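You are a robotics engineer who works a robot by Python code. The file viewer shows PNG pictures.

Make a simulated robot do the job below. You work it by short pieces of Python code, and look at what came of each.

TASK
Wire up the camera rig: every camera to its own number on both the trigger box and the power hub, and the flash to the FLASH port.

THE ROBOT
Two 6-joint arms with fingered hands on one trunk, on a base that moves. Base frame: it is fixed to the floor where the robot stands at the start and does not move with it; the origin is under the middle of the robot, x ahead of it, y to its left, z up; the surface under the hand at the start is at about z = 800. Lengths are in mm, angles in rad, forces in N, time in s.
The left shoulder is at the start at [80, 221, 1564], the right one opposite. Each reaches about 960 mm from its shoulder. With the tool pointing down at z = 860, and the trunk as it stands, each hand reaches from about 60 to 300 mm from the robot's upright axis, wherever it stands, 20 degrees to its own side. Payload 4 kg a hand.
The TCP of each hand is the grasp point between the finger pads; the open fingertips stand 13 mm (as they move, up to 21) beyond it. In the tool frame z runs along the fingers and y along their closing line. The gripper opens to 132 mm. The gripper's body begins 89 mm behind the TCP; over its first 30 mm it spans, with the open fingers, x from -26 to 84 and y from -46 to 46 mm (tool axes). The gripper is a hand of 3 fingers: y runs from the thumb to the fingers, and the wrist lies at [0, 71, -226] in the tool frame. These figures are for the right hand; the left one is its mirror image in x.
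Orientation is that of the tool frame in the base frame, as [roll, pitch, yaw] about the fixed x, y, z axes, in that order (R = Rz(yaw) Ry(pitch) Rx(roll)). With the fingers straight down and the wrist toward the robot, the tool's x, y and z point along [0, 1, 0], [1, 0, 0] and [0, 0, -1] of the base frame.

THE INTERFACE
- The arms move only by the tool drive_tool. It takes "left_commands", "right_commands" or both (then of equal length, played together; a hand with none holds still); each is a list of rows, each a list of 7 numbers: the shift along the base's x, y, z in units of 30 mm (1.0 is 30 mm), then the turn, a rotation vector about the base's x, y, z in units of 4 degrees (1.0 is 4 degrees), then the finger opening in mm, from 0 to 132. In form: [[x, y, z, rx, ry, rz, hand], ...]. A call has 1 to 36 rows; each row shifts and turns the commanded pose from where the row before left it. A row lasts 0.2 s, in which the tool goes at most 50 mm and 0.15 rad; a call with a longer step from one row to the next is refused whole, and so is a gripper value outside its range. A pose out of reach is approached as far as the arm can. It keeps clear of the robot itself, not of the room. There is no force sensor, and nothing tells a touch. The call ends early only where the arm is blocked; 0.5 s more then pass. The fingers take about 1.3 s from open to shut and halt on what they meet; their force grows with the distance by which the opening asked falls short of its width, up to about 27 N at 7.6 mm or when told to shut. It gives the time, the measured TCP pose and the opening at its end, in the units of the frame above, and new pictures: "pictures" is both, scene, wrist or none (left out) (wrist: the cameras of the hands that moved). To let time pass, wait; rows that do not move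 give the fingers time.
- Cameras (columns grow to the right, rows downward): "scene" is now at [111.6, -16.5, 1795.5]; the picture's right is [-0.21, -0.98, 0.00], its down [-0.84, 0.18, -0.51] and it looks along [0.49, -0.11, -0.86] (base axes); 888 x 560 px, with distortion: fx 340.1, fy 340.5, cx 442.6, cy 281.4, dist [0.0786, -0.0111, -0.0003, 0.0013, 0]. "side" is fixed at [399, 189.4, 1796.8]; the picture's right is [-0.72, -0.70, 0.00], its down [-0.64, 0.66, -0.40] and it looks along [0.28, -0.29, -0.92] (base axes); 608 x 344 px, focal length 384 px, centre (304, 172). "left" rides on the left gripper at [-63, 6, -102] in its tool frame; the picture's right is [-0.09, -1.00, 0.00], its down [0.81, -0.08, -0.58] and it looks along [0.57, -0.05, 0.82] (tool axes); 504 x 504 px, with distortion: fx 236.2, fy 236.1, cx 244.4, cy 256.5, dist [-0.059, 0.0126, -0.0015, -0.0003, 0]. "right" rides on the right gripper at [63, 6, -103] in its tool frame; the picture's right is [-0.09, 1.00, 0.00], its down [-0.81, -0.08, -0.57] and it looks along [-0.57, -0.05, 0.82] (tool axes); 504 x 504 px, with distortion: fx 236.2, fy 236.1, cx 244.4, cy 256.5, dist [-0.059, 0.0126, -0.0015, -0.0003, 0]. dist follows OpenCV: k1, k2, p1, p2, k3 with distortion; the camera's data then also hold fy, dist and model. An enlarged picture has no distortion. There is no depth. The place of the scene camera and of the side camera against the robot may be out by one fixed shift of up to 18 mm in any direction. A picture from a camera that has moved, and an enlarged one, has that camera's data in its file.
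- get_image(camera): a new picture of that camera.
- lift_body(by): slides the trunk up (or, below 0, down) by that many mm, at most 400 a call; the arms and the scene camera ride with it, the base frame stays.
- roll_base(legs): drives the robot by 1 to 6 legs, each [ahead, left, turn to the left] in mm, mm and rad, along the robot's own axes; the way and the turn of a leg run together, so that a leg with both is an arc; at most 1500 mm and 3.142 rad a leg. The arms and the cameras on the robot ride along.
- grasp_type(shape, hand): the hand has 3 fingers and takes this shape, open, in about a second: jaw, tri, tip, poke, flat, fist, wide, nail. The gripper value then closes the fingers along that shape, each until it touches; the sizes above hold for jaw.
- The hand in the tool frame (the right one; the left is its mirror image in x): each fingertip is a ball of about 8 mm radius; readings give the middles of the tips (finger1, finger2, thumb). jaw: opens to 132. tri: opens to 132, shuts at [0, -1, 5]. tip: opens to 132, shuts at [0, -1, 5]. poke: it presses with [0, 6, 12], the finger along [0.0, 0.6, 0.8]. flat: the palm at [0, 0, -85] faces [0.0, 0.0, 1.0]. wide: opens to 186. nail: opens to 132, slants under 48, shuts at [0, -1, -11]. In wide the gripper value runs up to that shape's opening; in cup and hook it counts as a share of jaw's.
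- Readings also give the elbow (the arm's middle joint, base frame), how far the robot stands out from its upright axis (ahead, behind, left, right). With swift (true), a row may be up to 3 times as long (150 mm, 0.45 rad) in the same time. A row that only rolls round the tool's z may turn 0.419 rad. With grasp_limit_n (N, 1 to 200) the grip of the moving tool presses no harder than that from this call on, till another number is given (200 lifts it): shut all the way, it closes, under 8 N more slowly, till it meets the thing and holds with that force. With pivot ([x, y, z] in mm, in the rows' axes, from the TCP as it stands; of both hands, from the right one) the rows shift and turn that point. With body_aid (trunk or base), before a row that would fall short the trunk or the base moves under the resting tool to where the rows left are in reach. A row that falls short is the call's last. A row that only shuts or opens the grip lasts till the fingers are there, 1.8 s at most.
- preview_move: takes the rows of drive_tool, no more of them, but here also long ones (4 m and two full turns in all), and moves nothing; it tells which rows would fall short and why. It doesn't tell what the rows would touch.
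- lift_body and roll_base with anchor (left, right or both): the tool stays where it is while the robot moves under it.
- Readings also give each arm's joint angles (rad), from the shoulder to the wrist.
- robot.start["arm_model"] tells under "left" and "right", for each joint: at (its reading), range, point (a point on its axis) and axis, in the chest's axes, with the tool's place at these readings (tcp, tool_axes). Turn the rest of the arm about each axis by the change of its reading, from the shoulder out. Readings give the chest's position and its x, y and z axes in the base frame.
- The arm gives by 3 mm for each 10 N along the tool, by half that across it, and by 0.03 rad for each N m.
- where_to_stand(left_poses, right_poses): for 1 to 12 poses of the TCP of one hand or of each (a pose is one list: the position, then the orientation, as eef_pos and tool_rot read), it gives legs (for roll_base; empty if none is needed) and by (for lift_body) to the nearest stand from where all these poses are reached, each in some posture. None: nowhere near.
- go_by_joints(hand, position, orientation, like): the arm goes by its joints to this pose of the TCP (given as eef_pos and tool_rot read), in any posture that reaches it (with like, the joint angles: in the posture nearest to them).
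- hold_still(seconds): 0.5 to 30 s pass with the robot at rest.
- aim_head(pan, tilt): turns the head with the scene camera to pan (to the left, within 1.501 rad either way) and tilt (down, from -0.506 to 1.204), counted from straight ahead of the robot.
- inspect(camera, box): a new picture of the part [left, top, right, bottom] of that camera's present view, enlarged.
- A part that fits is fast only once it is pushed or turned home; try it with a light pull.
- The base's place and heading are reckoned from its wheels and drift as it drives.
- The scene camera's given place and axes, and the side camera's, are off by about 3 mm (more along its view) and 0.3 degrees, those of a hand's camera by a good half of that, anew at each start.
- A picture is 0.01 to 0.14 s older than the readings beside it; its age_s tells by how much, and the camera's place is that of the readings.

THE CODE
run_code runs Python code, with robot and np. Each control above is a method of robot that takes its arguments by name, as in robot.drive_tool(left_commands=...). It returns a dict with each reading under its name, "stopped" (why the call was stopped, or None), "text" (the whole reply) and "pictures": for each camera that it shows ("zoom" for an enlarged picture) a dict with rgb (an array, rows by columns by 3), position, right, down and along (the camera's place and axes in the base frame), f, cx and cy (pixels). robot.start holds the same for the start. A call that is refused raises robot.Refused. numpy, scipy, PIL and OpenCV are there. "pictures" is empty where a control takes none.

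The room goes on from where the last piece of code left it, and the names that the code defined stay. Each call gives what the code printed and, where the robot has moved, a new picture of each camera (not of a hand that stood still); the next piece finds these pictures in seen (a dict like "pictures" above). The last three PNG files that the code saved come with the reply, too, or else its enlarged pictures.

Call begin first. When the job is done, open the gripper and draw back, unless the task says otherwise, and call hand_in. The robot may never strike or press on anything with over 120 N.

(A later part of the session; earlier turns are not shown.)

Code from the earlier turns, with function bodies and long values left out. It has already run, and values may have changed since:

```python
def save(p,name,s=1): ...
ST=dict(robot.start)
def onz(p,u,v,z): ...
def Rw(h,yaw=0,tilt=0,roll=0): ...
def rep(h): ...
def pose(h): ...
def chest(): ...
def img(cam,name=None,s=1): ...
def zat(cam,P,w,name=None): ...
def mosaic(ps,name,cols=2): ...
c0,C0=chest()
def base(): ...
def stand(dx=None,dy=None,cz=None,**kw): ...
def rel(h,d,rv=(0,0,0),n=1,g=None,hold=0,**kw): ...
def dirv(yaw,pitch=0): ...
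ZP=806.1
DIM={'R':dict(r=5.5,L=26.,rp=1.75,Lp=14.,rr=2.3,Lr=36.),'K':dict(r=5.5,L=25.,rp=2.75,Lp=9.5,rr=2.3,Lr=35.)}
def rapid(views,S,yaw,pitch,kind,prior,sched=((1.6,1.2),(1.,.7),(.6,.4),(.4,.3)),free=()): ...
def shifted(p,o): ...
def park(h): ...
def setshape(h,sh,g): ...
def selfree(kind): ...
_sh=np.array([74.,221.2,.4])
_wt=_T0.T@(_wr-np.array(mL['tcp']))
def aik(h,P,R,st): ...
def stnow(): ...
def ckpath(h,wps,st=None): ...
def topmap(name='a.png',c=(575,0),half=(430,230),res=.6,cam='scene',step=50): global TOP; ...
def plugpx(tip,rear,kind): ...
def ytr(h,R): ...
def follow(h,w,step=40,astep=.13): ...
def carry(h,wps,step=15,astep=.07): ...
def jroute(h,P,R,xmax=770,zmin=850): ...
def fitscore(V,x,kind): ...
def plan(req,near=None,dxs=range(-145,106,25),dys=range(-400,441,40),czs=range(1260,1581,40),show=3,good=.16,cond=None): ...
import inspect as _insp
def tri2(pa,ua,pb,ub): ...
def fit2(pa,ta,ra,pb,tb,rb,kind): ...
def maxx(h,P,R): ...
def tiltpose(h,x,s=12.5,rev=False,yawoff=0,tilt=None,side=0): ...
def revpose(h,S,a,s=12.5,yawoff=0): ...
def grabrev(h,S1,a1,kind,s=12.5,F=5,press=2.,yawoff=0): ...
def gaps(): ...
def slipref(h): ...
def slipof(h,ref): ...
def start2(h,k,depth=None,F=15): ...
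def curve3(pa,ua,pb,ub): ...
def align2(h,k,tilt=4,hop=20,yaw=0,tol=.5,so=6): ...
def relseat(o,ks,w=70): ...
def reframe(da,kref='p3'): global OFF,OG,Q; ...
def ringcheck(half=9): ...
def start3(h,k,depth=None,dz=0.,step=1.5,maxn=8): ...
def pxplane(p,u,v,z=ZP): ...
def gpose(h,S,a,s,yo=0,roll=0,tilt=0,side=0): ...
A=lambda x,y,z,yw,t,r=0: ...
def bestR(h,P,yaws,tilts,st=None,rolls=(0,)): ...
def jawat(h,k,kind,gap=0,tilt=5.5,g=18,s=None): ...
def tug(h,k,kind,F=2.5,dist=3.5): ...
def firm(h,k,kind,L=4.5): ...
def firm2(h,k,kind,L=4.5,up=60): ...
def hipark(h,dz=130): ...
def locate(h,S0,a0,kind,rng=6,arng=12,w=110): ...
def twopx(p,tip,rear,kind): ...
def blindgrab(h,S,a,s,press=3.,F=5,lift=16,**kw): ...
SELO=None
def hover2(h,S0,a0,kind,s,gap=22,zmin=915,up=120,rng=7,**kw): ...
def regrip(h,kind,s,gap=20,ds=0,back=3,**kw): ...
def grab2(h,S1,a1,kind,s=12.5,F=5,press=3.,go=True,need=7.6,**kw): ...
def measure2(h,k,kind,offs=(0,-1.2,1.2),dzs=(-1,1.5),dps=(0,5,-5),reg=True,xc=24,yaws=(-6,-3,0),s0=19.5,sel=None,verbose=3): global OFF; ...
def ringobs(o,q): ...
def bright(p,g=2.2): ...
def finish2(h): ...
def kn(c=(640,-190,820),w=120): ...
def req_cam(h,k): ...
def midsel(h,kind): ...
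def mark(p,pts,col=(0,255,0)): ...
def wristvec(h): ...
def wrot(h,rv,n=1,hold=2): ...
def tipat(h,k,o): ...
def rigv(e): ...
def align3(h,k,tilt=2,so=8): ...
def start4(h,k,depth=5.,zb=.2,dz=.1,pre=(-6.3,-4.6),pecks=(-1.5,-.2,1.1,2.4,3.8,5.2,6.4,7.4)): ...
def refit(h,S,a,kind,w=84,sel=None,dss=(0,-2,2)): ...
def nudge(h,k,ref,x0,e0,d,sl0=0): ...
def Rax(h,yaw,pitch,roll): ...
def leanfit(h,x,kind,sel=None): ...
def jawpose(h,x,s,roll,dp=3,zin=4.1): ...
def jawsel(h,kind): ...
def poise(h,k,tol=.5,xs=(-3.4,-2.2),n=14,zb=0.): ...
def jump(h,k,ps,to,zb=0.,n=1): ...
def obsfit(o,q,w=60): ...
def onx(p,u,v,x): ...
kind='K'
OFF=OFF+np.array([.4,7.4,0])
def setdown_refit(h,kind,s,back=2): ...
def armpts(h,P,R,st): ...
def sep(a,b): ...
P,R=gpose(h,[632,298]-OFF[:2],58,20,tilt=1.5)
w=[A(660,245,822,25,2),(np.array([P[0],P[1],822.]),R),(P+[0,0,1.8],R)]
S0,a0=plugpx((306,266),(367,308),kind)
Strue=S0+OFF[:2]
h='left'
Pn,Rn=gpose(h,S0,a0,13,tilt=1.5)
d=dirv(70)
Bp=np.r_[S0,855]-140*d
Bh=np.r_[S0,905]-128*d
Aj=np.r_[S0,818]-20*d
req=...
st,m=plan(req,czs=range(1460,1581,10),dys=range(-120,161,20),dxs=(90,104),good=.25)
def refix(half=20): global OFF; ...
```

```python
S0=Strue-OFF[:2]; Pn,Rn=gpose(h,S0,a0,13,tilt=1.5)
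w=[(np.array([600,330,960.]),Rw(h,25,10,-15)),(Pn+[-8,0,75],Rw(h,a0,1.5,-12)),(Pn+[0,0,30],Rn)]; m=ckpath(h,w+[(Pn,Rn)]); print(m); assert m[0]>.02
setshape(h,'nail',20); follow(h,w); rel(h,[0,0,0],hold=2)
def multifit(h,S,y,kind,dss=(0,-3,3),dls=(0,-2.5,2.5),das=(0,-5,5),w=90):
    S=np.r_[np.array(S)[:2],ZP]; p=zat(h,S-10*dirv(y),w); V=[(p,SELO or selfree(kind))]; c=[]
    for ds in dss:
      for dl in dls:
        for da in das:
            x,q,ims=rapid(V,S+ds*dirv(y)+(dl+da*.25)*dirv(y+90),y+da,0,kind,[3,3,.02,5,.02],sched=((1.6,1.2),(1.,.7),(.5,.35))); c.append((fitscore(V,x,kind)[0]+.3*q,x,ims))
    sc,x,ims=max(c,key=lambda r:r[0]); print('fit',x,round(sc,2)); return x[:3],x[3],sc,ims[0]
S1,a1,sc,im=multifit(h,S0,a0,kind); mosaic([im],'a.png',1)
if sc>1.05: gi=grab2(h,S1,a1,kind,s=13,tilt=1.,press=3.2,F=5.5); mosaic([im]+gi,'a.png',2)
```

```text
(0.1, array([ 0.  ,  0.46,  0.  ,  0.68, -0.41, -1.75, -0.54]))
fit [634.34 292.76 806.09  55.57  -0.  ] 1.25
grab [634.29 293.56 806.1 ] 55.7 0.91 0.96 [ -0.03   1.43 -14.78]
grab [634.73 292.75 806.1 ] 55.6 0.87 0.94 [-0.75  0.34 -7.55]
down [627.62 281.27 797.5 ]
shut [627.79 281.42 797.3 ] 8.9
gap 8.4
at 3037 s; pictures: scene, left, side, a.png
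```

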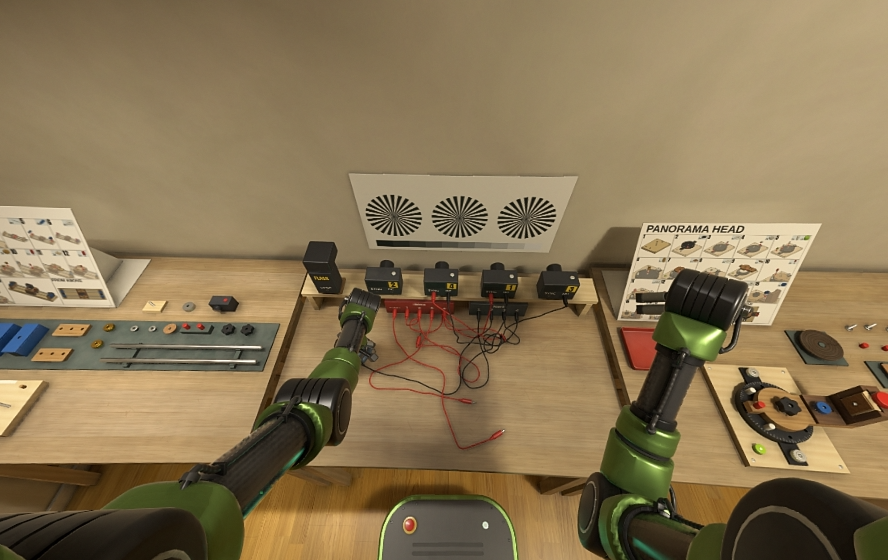

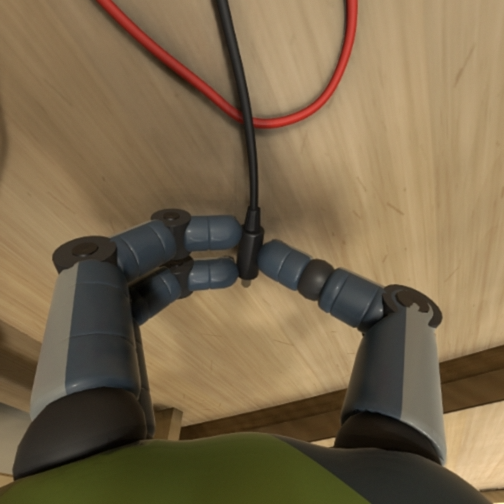

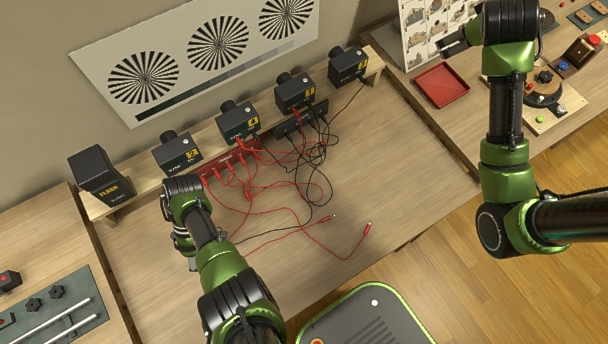

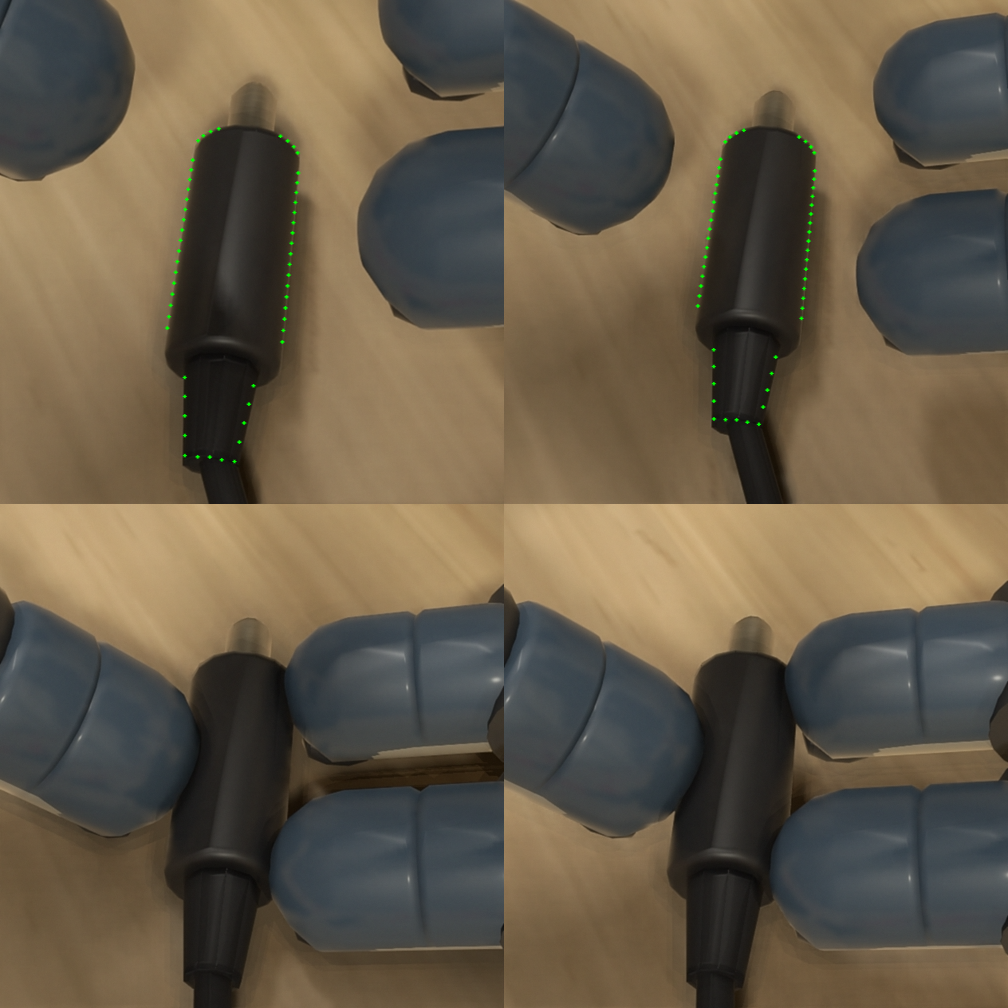

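```python
import inspect as _i2, types
names=[n for n,v in globals().items() if isinstance(v,types.FunctionType) and not n.startswith('_')]
out=[]
for n in names:
    try:
        out.append(n+str(_i2.signature(globals()[n])))
    except Exception as e:
        out.append(n)
print('; '.join(out))
```

```text
save(p, name, s=1); upd(r); pose(h); ray(p, u, v); onz(p, u, v, z); onx(p, u, v, x); proj(p, P); tri(rays); zoom(cam, box, name=None); least_squares(fun, x0, jac='2-point', bounds=(-inf, inf), method='trf', ftol=1e-08, xtol=1e-08, gtol=1e-08, x_scale=None, loss='linear', f_scale=1.0, diff_step=None, tr_solver=None, tr_options=None, jac_sparsity=None, max_nfev=None, verbose=0, args=(), kwargs=None, callback=None, workers=None); chest(); fk(h, q, ch=None, pts=False); ik(h, pos, R, q0=None, ch=None); Rw(h, yaw=0, tilt=0, roll=0); scan(cz, cx=0); rows_to(p0, R0, p1, R1, g, step=40, astep=0.13, n=None); rep(h); drive(h, rows, **kw); move(h, pos=None, R=None, g=None, step=40, astep=0.13, **kw); err(h, pos, R); prev(h, pos, R); jpath(h, qs, step=40, astep=0.125); A(x, y, z, yw, t, r=0); info(p); toG(p); G(p, cam); img(cam, name=None, s=1); camnow(cam); zat(cam, P, w, name=None); mosaic(ps, name, cols=2); projN(p, P); rectify(p, c, e1, e2, half, res); isdc(k); ringfind(p, k, c=None, half=14); survey(h, keys, half=16, thr=0.55); refit(h, S, a, kind, w=84, sel=None, dss=(0, -2, 2)); quiet(f, *a, **k); visible(h, k); sv(h); camR(c); orth(M); ba(src, use_mount=True); grid(im, c, res, half, step=10, e=('y', 'x')); top(p, c, half, res, step=10); c1(st); gridp(im, c, e1, e2, res, half, step=10); view(p, c, e1, e2, half, res, step=10); park(h); calib(cam); fitcam(cam, off, half=10); G0(p, cam); topmap(name='a.png', c=(575, 0), half=(430, 230), res=0.6, cam='scene', step=50); margin(h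, q); feas(h, P, R, ch, seeds=None); toolcam(p); viewpose(c, h); socks(x); f(p, g=2.2); sphere_outline(p, c, r); base(); stand(dx=None, dy=None, cz=None, **kw); rel(h, d, rv=(0, 0, 0), n=1, g=None, hold=0, **kw); sockin(h, k); minimize(fun, x0, args=(), method=None, jac=None, hess=None, hessp=None, bounds=None, constraints=(), tol=None, callback=None, options=None); map_coordinates(input, coordinates, output=None, order=3, mode='constant', cval=0.0, prefilter=True); recal(p); feat(p, kind); dirv(yaw, pitch=0); outline(p, S, d, kind, off=0, ns=14); samp(F, uv); escore(p, F, S, d, kind, w); drawplug(p, S, d, kind, col=(0, 255, 0), im=None); fit_table(p, S0, yaw0, kind, z=None, rng=6, arng=12); jmove(h, pos, R, seed=None, via=None, g=None); Rpick(h, yaw, tilt=0, roll=1.5); pickpose(h, S, yaw, s=21, tilt=2, roll=0); ckpath(h, wps, st=None); own(h, w=110, P=(0, 0, 4)); obspose(h, T, yaw=76, tilt=57, dist=255, cx=690, dz=72); endon(); locate(h, S0, a0, kind, rng=6, arng=12, w=110); both(h, w=110, w2=84); ownfix(h, w=110); grab(h, S1, a1, kind, s=21, tilt=2, roll=0, F=5, press=2.0); held(h); carry(h, wps, step=15, astep=0.07); frame(p, S, d); modelpts(p, S, d, D, sel); logimg(p); edges(p, A, T, w, sig); rapid(views, S, yaw, pitch, kind, prior, sched=((1.6, 1.2), (1.0, 0.7), (0.6, 0.4), (0.4, 0.3)), free=()); shifted(p, o); regcam(h, keys, half=7, thr=0.6, sig=0.7, verbose=False); fwd(h); ownsel(h, kind); inworld(pt, tp, tR); sethold(h, kind, x, tp, tR); tiperr(h, k, keys=None); servo(h, k, stand_off=6, tol=0.4, it=7); look(h, k, w=100); ring_partial(p, k, c=None, half=5); regpartial(p, k); pushpose(h, k, gap, s=23.5, tilt=5, roll=0); handreg(h, k); setshape(h, sh, g); selfree(kind); hover(h, S0, a0, kind, gap=22, **kw); lower(h, S1, a1, **kw); aik(h, P, R, st); stnow(); plan(req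, near=None, dxs=range(-145, 106, 25), dys=range(-400, 441, 40), czs=range(1260, 1581, 40), show=3, good=0.16, cond=None); req_pick(h, S0, a0, **kw); req_ins(h, k, obs=True); rollfor(h, k); stagepose(h, k, back=62, up=12); near_rings(k, side=0, n=3); observer(h, k, **kw); unobserve(h); measure(h, k, kind, useobs=True, wide=False); align(h, k, pitch=0.7, hop=20); start(h, k, depth=None); ownup(h); letgo(h, g=18, back=1.5); seat(h, k, kind, gap0, useobs=True); home(h, k, kind, gap, xs=None, tilt=5.5, F=18, lag=4.0, g=18, maxlag=6.5, zc=0.15); tpos(h); wiggle(h, a=0.9); finish(h, obs=True); px(u, v); plugpx(tip, rear, kind); smooth_to(h, P, R, lift=35, zc=None, n=3, turn=None); fetch(h, k, S1, a1, kind, s=22, lift=28, st=None, F=7, bend=None, **kw); bring(h, k, kind, gi, turn=None, lift=40, st=None, bend=None); plugin(h, k, kind); plugall(h, k, kind, mapit=True); ytr(h, R); route(h, P, R, zmin=None, st=None, p0R0=None, n=None, bend=None); follow(h, w, step=40, astep=0.13); jroute(h, P, R, xmax=770, zmin=850); jpark(h); fitscore(V, x, kind); plug2(h, k, kind); turn_of(h, P0, R0, P1, R1, st); planjob(h, S0, a0, k, turn=None, **kw); putdown(h, S, yaw, s, lift=28, bend=None, gap=21, tilt=0, F=7); cond_turn(h, r0, r1, turn); refind(h, S0, a0, kind, rng=12, arng=30, **kw); thumbpose(h, T, push, g=36); sweep(h, T, push, dist, g=36, st=None, back=6); relay_req(h, S0, a0, S2, turn, s=13, bend=(0, 0, 0), n=7); relay(h, S0, a0, kind, S2, turn, s=None, bend=(0, 0, 0), gap=22, lift=32, minm=0.06); cond(st); routemargin(h, p0, R0, w, st); seatfit(h, k, kind, gap0, yaws=(0,), pitches=(1,), useobs=True); pushloop(h, k, gap, F=18, lag=4.0, g=18, maxlag=6.5, zc=0.15, release=True); tri2(pa, ua, pb, ub); fit2(pa, ta, ra, pb, tb, rb, kind); maxx(h, P, R); tiltpose(h, x, s=12.5, rev=False, yawoff=0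, tilt=None, side=0); revpose(h, S, a, s=12.5, yawoff=0); grabrev(h, S1, a1, kind, s=12.5, F=5, press=2.0, yawoff=0); gaps(); slipref(h); slipof(h, ref); start2(h, k, depth=None, F=15); curve3(pa, ua, pb, ub); measure2(h, k, kind, offs=(0, -1.2, 1.2), dzs=(-1, 1.5), dps=(0, 5, -5), reg=True, xc=24, yaws=(-6, -3, 0), s0=19.5, sel=None, verbose=3); align2(h, k, tilt=4, hop=20, yaw=0, tol=0.5, so=6); relseat(o, ks, w=70); reframe(da, kref='p3'); ringcheck(half=9); start3(h, k, depth=None, dz=0.0, step=1.5, maxn=8); pxplane(p, u, v, z=806.1); gpose(h, S, a, s, yo=0, roll=0, tilt=0, side=0); grab2(h, S1, a1, kind, s=12.5, F=5, press=3.0, go=True, need=7.6, **kw); bestR(h, P, yaws, tilts, st=None, rolls=(0,)); jawat(h, k, kind, gap=0, tilt=5.5, g=18, s=None); tug(h, k, kind, F=2.5, dist=3.5); firm(h, k, kind, L=4.5); firm2(h, k, kind, L=4.5, up=60); hipark(h, dz=130); twopx(p, tip, rear, kind); blindgrab(h, S, a, s, press=3.0, F=5, lift=16, **kw); hover2(h, S0, a0, kind, s, gap=22, zmin=915, up=120, rng=7, **kw); regrip(h, kind, s, gap=20, ds=0, back=3, **kw); ringobs(o, q); bright(p, g=2.2); finish2(h); kn(c=(640, -190, 820), w=120); req_cam(h, k); midsel(h, kind); mark(p, pts, col=(0, 255, 0)); wristvec(h); wrot(h, rv, n=1, hold=2); tipat(h, k, o); rigv(e); align3(h, k, tilt=2, so=8); start4(h, k, depth=5.0, zb=0.2, dz=0.1, pre=(-6.3, -4.6), pecks=(-1.5, -0.2, 1.1, 2.4, 3.8, 5.2, 6.4, 7.4)); nudge(h, k, ref, x0, e0, d, sl0=0); Rax(h, yaw, pitch, roll); leanfit(h, x, kind, sel=None); jawpose(h, x, s, roll, dp=3, zin=4.1); measure3(h, k, kind, offs=(0, -1.2, 1.2), dzs=(-1, 1.5), dps=(0, 5, -5), reg=True, xc=24, yaws=(-6, -3, 0), s0=19.5, sel=None, verbose=3, z0=5.5); jawsel(h, kind); poise(h, k, tol=0.5, xs=(-3.4, -2.2), n=14, zb=0.0); jump(h, k, ps, to, zb=0.0, n=1); obsfit(o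, q, w=60); setdown_refit(h, kind, s, back=2); armpts(h, P, R, st); sep(a, b); refix(half=20); multifit(h, S, y, kind, dss=(0, -3, 3), dls=(0, -2.5, 2.5), das=(0, -5, 5), w=90)
at 3037 s; pictures: none, as the robot has not moved
```

```python
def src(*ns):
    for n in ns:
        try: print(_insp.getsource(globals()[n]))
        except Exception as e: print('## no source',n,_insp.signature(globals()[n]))
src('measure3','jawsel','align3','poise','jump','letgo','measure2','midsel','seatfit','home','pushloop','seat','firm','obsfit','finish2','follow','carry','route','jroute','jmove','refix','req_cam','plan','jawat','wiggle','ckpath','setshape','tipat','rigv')
```

```text
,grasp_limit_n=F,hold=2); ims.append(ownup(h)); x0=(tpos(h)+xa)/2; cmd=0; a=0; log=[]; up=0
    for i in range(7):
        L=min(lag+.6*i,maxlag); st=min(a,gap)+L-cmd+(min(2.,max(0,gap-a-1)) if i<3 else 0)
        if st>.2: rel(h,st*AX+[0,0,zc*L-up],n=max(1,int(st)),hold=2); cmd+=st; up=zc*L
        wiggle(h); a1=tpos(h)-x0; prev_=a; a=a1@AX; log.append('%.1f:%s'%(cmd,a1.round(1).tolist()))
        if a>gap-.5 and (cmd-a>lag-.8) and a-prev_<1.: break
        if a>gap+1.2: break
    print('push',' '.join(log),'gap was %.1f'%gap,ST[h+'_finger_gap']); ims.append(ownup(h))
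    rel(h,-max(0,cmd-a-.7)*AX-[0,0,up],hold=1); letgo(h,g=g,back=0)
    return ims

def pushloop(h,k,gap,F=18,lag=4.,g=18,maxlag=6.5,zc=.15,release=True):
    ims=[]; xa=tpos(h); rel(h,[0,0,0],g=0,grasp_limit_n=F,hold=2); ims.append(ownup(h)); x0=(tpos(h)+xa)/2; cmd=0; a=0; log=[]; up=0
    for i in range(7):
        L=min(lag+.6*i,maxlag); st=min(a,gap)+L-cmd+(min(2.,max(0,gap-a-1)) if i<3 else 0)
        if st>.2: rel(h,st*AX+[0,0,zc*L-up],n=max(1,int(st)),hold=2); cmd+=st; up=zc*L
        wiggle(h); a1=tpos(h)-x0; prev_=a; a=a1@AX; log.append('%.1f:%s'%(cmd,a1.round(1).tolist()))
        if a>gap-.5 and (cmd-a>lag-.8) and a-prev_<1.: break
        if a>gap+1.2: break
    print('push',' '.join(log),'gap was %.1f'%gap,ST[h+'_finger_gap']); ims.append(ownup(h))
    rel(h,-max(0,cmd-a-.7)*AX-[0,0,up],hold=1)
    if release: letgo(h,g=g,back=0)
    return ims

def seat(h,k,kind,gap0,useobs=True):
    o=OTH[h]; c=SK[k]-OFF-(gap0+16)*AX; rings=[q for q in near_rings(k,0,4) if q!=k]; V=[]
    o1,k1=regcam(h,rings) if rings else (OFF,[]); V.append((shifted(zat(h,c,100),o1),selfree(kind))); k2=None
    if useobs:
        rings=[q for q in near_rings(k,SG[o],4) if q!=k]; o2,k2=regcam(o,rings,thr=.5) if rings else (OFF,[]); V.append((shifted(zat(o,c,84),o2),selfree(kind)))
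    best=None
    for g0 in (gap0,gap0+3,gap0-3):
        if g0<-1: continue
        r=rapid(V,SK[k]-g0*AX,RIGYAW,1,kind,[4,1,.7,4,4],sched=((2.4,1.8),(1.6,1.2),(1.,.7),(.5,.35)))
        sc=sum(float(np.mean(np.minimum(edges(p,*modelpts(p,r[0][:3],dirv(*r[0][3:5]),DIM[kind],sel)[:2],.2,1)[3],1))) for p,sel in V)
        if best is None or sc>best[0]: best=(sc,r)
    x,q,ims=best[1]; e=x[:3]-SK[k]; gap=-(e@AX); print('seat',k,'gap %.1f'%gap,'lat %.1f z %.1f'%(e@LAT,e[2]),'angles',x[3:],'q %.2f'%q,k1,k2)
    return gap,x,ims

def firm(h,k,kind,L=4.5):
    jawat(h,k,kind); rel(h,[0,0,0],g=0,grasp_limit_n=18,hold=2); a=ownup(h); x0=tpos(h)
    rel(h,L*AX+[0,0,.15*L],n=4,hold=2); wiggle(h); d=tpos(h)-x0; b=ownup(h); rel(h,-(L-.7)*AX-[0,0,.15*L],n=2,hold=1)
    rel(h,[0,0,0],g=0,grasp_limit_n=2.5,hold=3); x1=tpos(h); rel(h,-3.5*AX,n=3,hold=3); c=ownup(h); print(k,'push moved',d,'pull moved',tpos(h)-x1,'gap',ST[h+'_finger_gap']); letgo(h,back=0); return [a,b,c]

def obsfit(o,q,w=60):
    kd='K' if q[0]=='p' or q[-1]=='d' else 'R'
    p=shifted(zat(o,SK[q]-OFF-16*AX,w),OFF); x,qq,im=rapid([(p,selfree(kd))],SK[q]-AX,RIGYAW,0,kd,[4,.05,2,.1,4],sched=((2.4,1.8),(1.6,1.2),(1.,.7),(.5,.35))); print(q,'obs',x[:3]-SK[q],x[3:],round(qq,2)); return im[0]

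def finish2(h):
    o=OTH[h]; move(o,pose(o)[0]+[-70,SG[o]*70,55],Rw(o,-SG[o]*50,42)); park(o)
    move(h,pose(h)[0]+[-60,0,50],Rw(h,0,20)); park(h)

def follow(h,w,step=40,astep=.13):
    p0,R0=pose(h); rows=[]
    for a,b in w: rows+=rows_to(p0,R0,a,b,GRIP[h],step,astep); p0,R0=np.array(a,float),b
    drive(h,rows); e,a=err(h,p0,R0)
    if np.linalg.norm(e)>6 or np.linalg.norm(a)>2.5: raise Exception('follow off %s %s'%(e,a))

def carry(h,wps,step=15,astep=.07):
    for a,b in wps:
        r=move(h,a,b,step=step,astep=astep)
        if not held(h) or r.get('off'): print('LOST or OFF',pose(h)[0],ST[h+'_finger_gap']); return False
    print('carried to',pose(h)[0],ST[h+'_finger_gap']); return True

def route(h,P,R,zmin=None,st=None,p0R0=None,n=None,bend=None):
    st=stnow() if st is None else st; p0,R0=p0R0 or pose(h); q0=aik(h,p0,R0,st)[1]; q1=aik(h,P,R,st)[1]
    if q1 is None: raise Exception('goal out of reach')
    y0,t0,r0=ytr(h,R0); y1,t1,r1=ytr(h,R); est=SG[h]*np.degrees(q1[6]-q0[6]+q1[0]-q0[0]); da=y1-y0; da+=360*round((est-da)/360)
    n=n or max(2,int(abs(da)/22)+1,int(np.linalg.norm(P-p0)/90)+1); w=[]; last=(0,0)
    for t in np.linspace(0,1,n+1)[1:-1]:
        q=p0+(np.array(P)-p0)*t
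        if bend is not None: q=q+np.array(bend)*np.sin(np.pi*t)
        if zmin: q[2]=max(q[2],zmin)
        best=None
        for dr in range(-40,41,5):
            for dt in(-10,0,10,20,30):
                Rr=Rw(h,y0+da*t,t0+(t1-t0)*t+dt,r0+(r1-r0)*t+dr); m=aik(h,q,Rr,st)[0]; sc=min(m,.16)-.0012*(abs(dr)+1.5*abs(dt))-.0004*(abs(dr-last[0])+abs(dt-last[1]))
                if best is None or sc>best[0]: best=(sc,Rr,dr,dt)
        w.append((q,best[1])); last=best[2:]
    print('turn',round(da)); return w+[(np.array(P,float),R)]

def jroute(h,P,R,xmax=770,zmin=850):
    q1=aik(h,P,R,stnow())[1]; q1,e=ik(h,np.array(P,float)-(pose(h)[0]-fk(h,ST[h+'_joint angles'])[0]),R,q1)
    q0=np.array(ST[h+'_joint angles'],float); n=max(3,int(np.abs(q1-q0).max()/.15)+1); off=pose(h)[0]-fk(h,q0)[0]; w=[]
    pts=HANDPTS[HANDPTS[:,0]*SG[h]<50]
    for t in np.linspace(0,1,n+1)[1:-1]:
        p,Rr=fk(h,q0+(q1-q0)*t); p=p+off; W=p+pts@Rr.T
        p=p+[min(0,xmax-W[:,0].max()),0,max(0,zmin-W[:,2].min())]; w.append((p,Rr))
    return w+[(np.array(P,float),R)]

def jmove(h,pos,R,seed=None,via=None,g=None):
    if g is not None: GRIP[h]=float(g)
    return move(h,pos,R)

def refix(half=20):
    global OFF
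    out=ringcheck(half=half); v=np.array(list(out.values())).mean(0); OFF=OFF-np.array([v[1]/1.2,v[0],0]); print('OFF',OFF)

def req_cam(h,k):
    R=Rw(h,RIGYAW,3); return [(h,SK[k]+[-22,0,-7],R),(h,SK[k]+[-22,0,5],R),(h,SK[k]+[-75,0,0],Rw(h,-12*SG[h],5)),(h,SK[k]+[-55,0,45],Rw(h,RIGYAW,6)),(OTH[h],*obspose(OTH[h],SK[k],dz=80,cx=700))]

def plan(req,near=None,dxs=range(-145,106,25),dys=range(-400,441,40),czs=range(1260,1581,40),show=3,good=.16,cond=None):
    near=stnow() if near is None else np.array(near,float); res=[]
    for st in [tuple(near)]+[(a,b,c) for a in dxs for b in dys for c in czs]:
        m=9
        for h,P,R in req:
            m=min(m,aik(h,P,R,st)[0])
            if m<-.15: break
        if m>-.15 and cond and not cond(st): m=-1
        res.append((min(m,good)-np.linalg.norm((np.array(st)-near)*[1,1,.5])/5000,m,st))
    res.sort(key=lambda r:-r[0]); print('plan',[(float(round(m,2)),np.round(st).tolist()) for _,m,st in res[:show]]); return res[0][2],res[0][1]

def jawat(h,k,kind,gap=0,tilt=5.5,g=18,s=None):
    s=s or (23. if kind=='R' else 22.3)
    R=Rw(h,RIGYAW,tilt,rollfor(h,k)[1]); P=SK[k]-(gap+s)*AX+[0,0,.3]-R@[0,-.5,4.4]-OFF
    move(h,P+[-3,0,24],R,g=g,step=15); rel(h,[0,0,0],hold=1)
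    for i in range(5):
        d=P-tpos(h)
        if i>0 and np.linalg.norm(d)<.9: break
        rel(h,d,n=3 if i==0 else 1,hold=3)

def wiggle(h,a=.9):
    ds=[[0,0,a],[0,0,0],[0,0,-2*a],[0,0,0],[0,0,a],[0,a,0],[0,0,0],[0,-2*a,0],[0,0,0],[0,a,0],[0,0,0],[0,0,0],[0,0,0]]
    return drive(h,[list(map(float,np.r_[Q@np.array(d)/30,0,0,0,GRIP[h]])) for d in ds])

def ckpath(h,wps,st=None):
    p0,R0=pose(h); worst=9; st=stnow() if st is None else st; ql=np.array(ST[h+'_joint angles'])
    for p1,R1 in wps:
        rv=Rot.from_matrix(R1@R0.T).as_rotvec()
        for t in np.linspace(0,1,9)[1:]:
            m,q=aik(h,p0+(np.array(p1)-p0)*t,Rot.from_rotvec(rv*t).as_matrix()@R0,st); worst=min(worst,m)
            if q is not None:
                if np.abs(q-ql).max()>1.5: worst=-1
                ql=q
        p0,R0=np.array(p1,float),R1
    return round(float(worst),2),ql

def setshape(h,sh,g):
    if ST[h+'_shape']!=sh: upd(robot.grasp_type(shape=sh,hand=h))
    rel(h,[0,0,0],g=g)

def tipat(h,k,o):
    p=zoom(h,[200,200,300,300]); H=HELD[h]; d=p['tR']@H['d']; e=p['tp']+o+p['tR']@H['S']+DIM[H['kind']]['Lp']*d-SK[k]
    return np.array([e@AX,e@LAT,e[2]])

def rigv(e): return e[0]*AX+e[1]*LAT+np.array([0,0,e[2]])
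at 3037 s; pictures: none, as the robot has not moved
```

```python
topmap('a.png'); mosaic([img('left'),img('right')],'b.png'); save(img('scene'),'c.png',1.5); rep('left'); rep('right'); print(base(),chest()[0],ST['left_shape'],ST['right_shape'],DIM)
```

```text
left pos [626.84 283.14 810.7 ] gap 8.4 q [-0.01  0.46  0.    0.73 -0.41 -1.78 -0.56] t 3036.6
right pos [ 626.7  -411.31 1151.  ] gap 21.4 q [ 0.42  0.07  0.    2.23 -0.46 -1.56 -1.96] t 3036.6
[112.36   9.26   0.03] [ 111.99   10.72 1519.9 ] nail nail {'R': {'r': 5.9, 'L': 26.0, 'rp': 1.75, 'Lp': 13.7, 'rr': 2.3, 'Lr': 36.4, 'rt': 1.2}, 'K': {'r': 5.9, 'L': 25.0, 'rp': 2.75, 'Lp': 9.5, 'rr': 2.3, 'Lr': 35.6, 'rt': 2.2}}
at 3037 s; pictures: a.png, b.png, c.png
```

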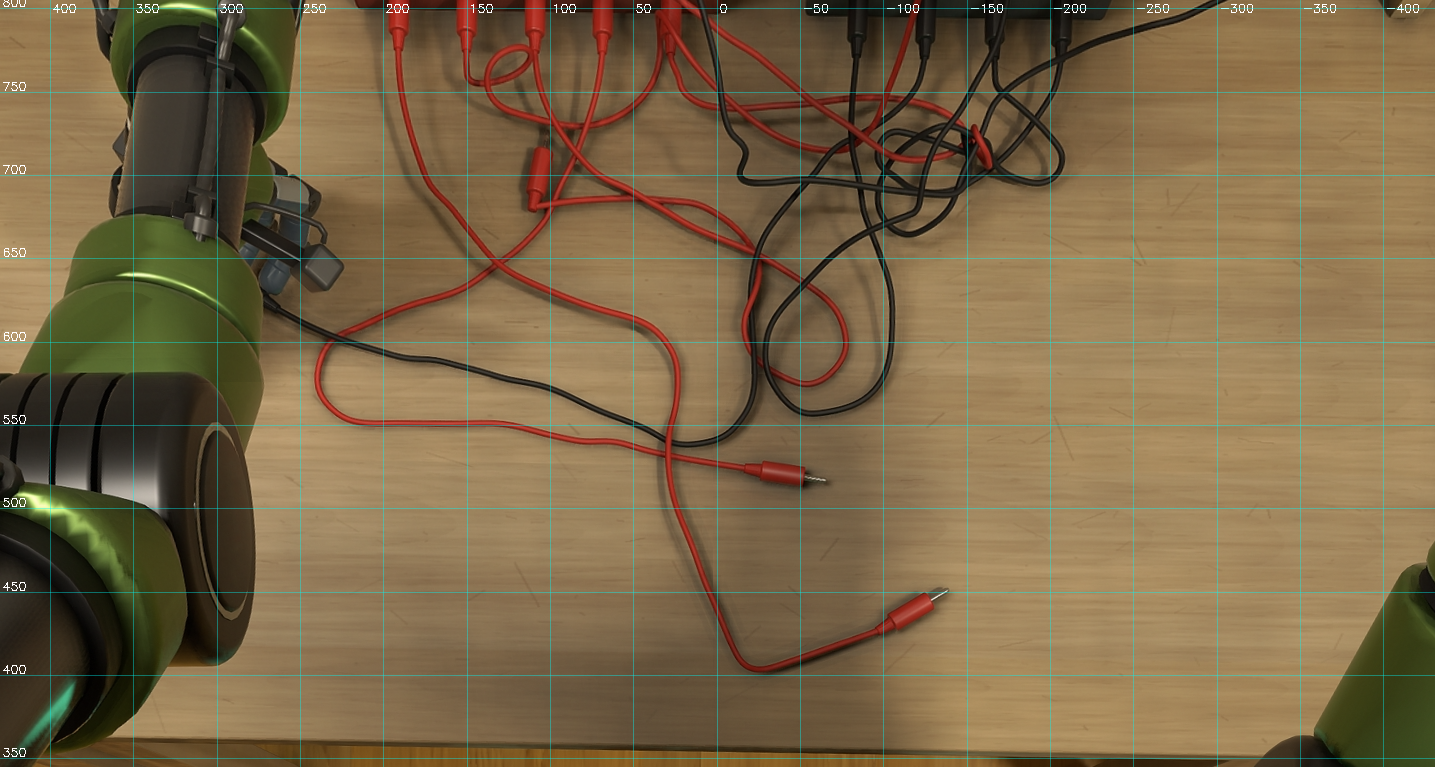

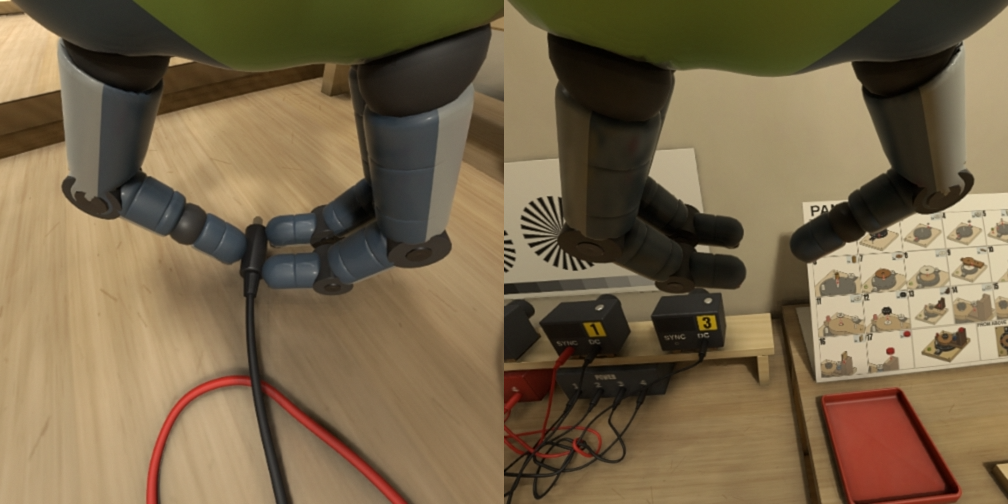

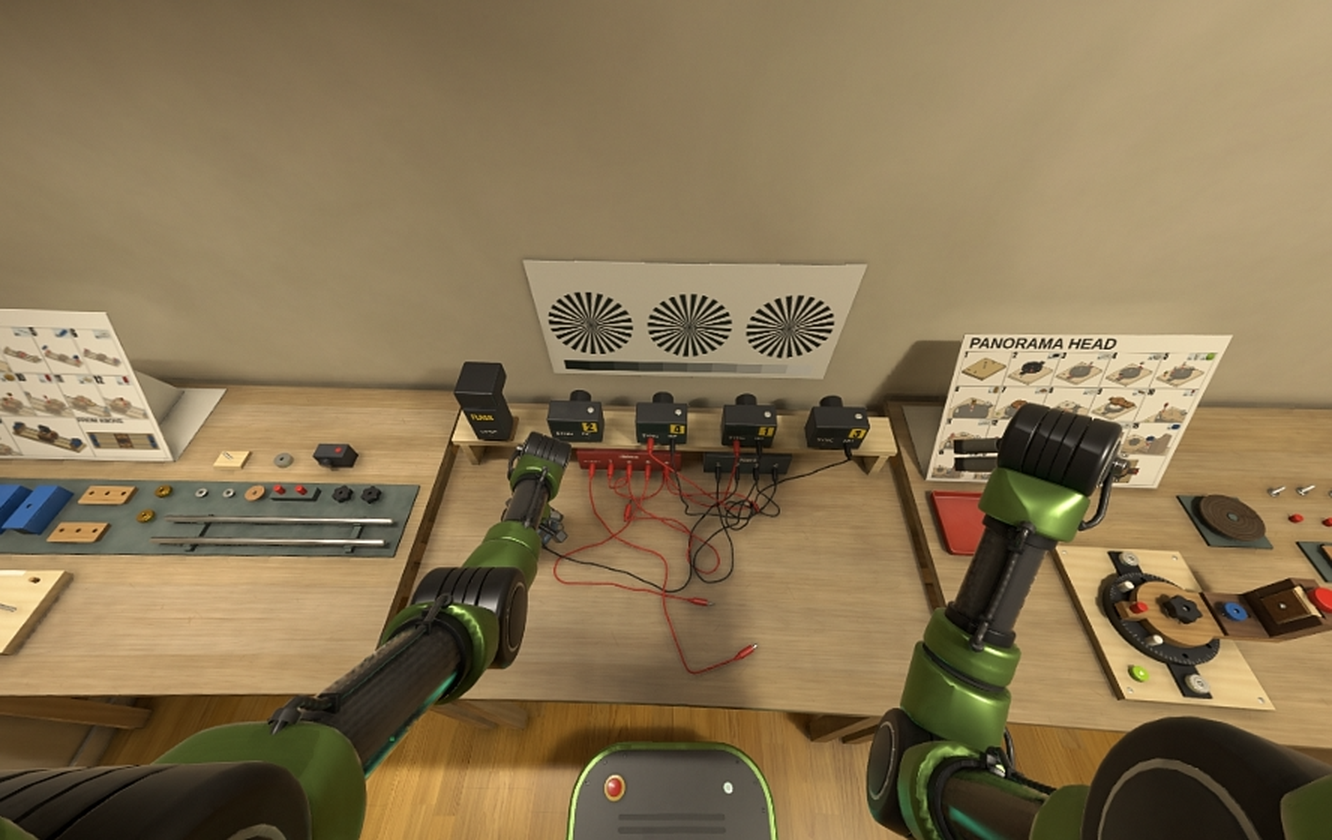

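```python
h='left';kind='K';k='c2d';o='right'
print(ytr(h,pose(h)[1]))
w=[A(630,280,840,60,0,-8),A(632,278,880,65,-3,-18)]
print(ckpath(h,w))
carry(h,w,step=10)
rel(h,[0,0,0],hold=2)
pa=shifted(zat('scene',np.array([600,170,840.]),170),OFF); pb=shifted(zat('side',np.array([600,170,840.]),200),0*OFF); pc=img('left')
mosaic([pa,pb,pc],'a.png')
```

```text
(np.float64(55.60494815168747), np.float64(0.9743228146467331), np.float64(1.408851613093771))
(0.1, array([ 0.13,  0.18,  0.  ,  1.39, -0.18, -1.91, -0.63]))
carried to [632.28 279.55 880.7 ] 8.3
at 3040 s; pictures: scene, left, side, a.png
```

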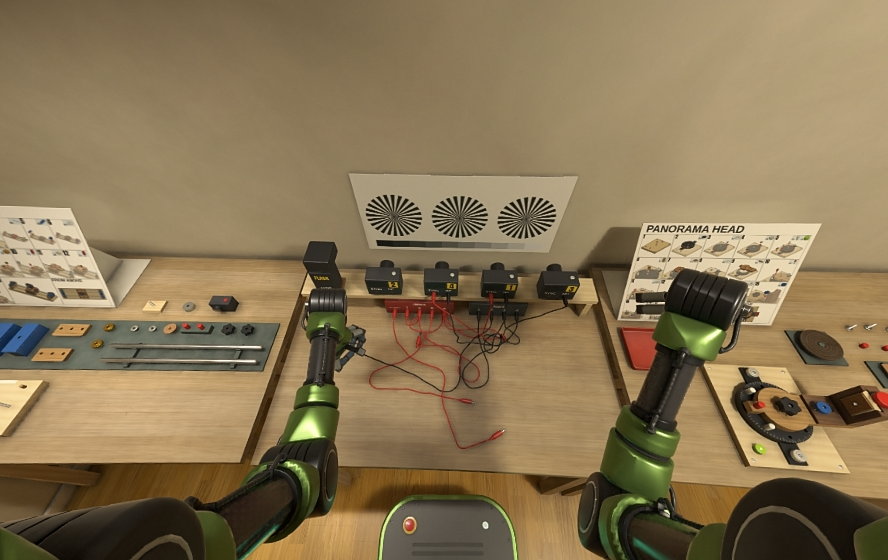

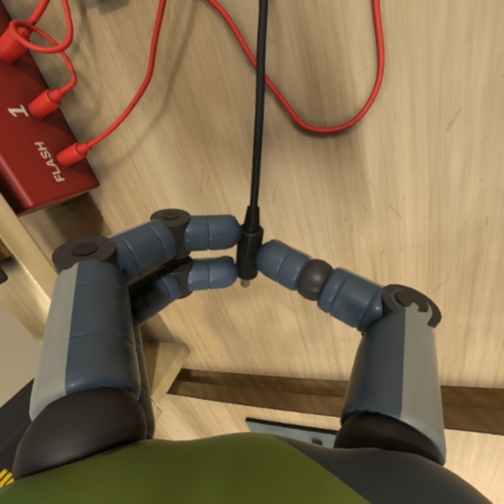

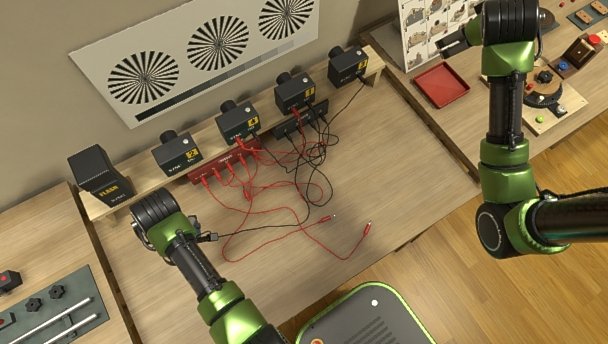

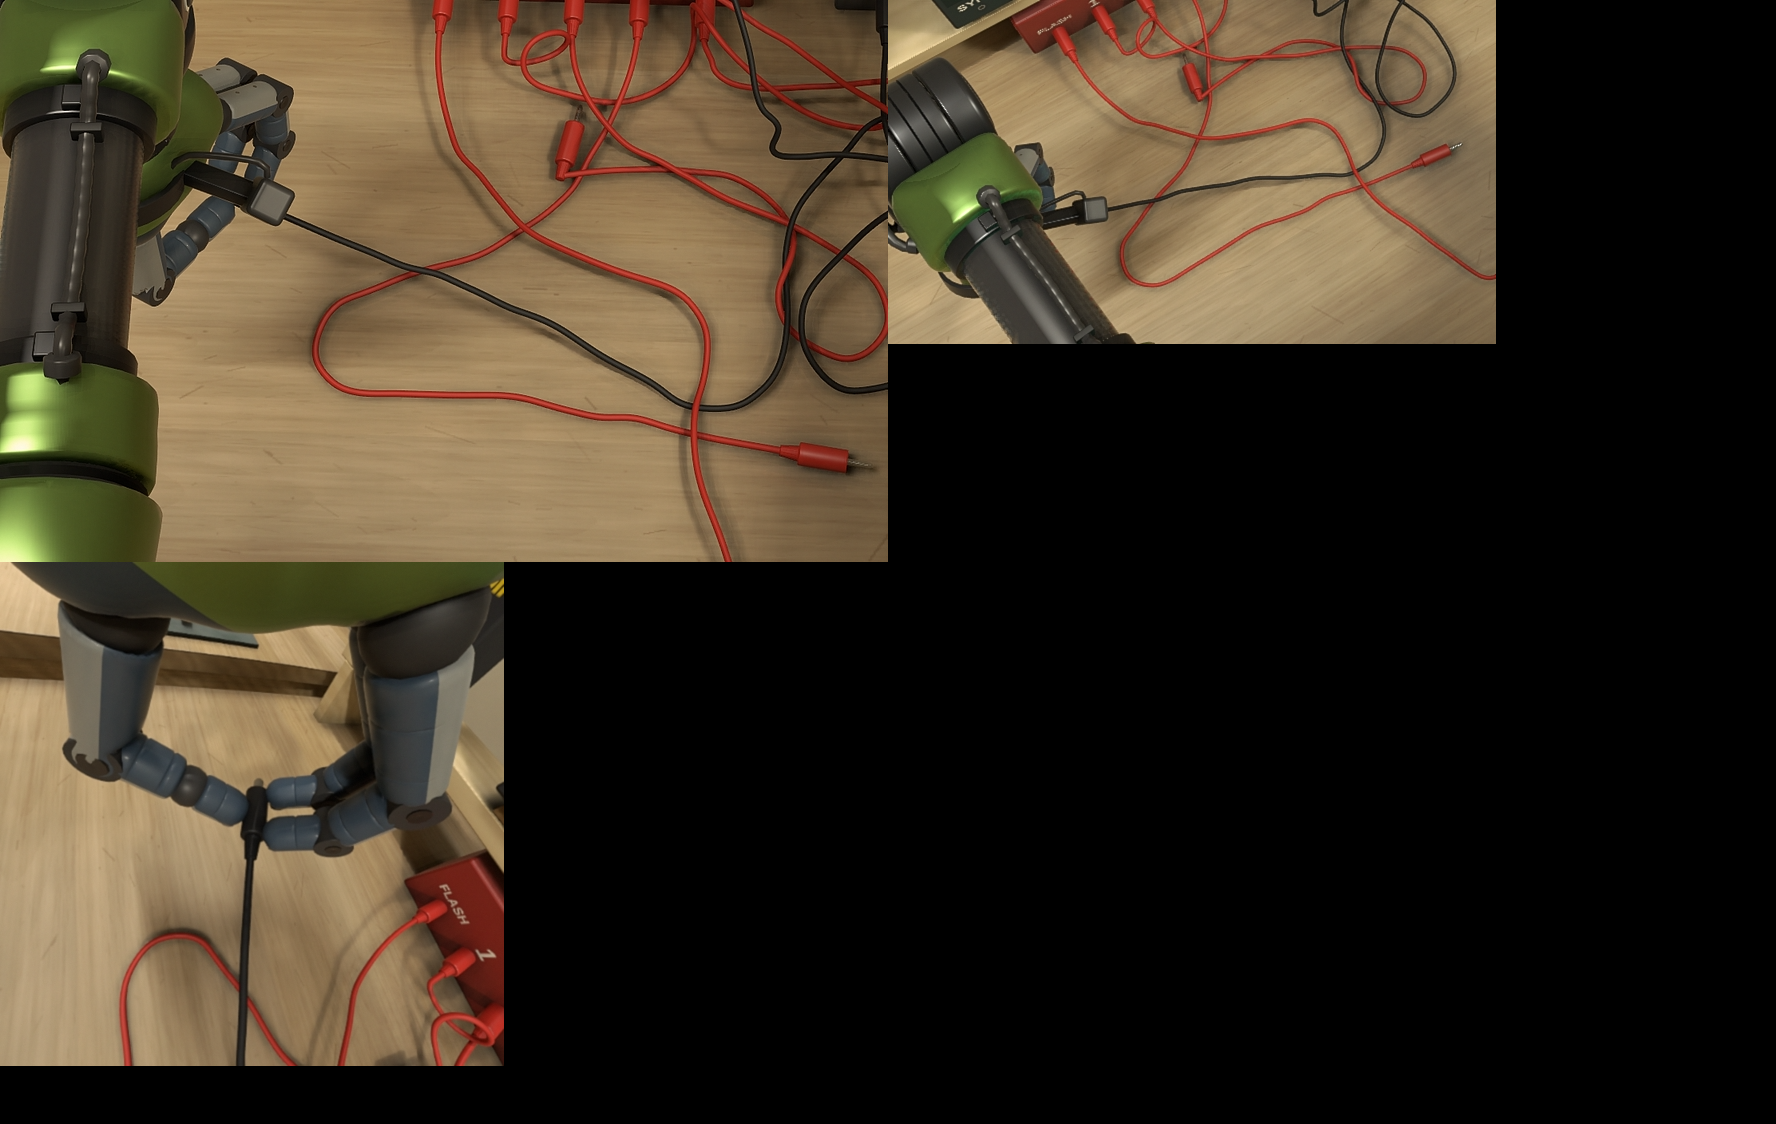

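```python
ua=[(292,220),(350,244),(420,271),(480,294),(550,324),(600,355)]
ub=[(222,208),(262,199),(312,187),(362,178),(412,176),(457,175)]
uc=[(253,298),(250,340),(246,400),(243,460),(241,502)]
C1=curve3(pa,ua,pb,ub); print()
C2=curve3(pa,ua[:4],pc,uc)
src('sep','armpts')
for P in ([590,160,855],[585,150,850]):
    R=Rw('right',60,25,15); print(aik('right',np.array(P,float),R,stnow()))
    print(sep(armpts('right',np.array(P,float),R,stnow()),armpts('left',*pose('left'),stnow())))
```

```text
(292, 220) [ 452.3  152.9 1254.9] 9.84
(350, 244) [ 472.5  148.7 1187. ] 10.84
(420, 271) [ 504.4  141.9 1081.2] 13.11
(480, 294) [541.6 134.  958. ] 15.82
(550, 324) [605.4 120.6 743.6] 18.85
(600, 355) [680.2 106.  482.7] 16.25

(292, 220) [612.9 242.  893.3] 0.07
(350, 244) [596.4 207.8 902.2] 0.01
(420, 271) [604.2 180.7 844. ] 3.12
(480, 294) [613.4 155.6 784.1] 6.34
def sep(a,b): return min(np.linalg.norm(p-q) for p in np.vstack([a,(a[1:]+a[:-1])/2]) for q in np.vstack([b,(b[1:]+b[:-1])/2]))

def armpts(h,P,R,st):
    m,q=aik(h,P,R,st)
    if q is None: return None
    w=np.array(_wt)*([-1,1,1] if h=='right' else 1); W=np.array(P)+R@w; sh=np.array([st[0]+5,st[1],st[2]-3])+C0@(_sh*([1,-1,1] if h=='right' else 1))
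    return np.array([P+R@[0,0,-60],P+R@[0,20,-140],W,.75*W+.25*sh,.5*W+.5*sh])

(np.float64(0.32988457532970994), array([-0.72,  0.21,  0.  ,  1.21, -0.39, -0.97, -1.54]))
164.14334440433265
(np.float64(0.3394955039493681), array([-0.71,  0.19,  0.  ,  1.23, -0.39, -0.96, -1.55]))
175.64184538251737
at 3040 s; pictures: none, as the robot has not moved
```

```python
for u in ua: print(u,[onz(pa,*u,z).round(0) for z in (880,860,840,820)])
P=np.array([575,135,915.]); R=Rw('right',62,25,15)
w=jroute('right',P+[-20,-40,50],R,zmin=930)+[(P,R)]
print(ckpath('right',w),[ (p.round(0).tolist(),np.round(ytr('right',r)).tolist()) for p,r in w])
print([round(sep(armpts('right',p,r,stnow()),armpts('left',*pose('left'),stnow()))) for p,r in w])
```

```text
(292, 220) [array([619., 245., 880.]), array([627., 250., 860.]), array([636., 255., 840.]), array([644., 260., 820.])]
(350, 244) [array([606., 213., 880.]), array([614., 217., 860.]), array([622., 221., 840.]), array([631., 225., 820.])]
(420, 271) [array([591., 174., 880.]), array([599., 177., 860.]), array([607., 181., 840.]), array([615., 184., 820.])]
(480, 294) [array([579., 141., 880.]), array([587., 144., 860.]), array([595., 147., 840.]), array([603., 150., 820.])]
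(550, 324) [array([564., 104., 880.]), array([571., 106., 860.]), array([579., 108., 840.]), array([586., 110., 820.])]
(600, 355) [array([548.,  78., 880.]), array([555.,  79., 860.]), array([562.,  80., 840.]), array([569.,  81., 820.])]
(0.25, array([-0.69,  0.11,  0.  ,  1.52, -0.32, -1.14, -1.69])) [([657.0, -339.0, 1127.0], [10.0, 29.0, 2.0]), ([675.0, -263.0, 1101.0], [19.0, 28.0, 4.0]), ([678.0, -185.0, 1074.0], [28.0, 28.0, 6.0]), ([668.0, -107.0, 1047.0], [37.0, 27.0, 8.0]), ([643.0, -33.0, 1020.0], [45.0, 26.0, 10.0]), ([605.0, 35.0, 992.0], [54.0, 26.0, 13.0]), ([555.0, 95.0, 965.0], [62.0, 25.0, 15.0]), ([575.0, 135.0, 915.0], [62.0, 25.0, 15.0])]
[526, 496, 459, 412, 351, 288, 237, 191]
at 3040 s; pictures: none, as the robot has not moved
```

```python
setshape('right','jaw',24); follow('right',w); rel('right',[0,0,0],hold=2)
pr=zat('right',np.array([595,160,850.]),300); pa2=shifted(zat('scene',np.array([600,170,840.]),170),OFF)
mosaic([pr,pa2],'a.png')
```

```text
at 3050 s; pictures: scene, right, side, a.png
```

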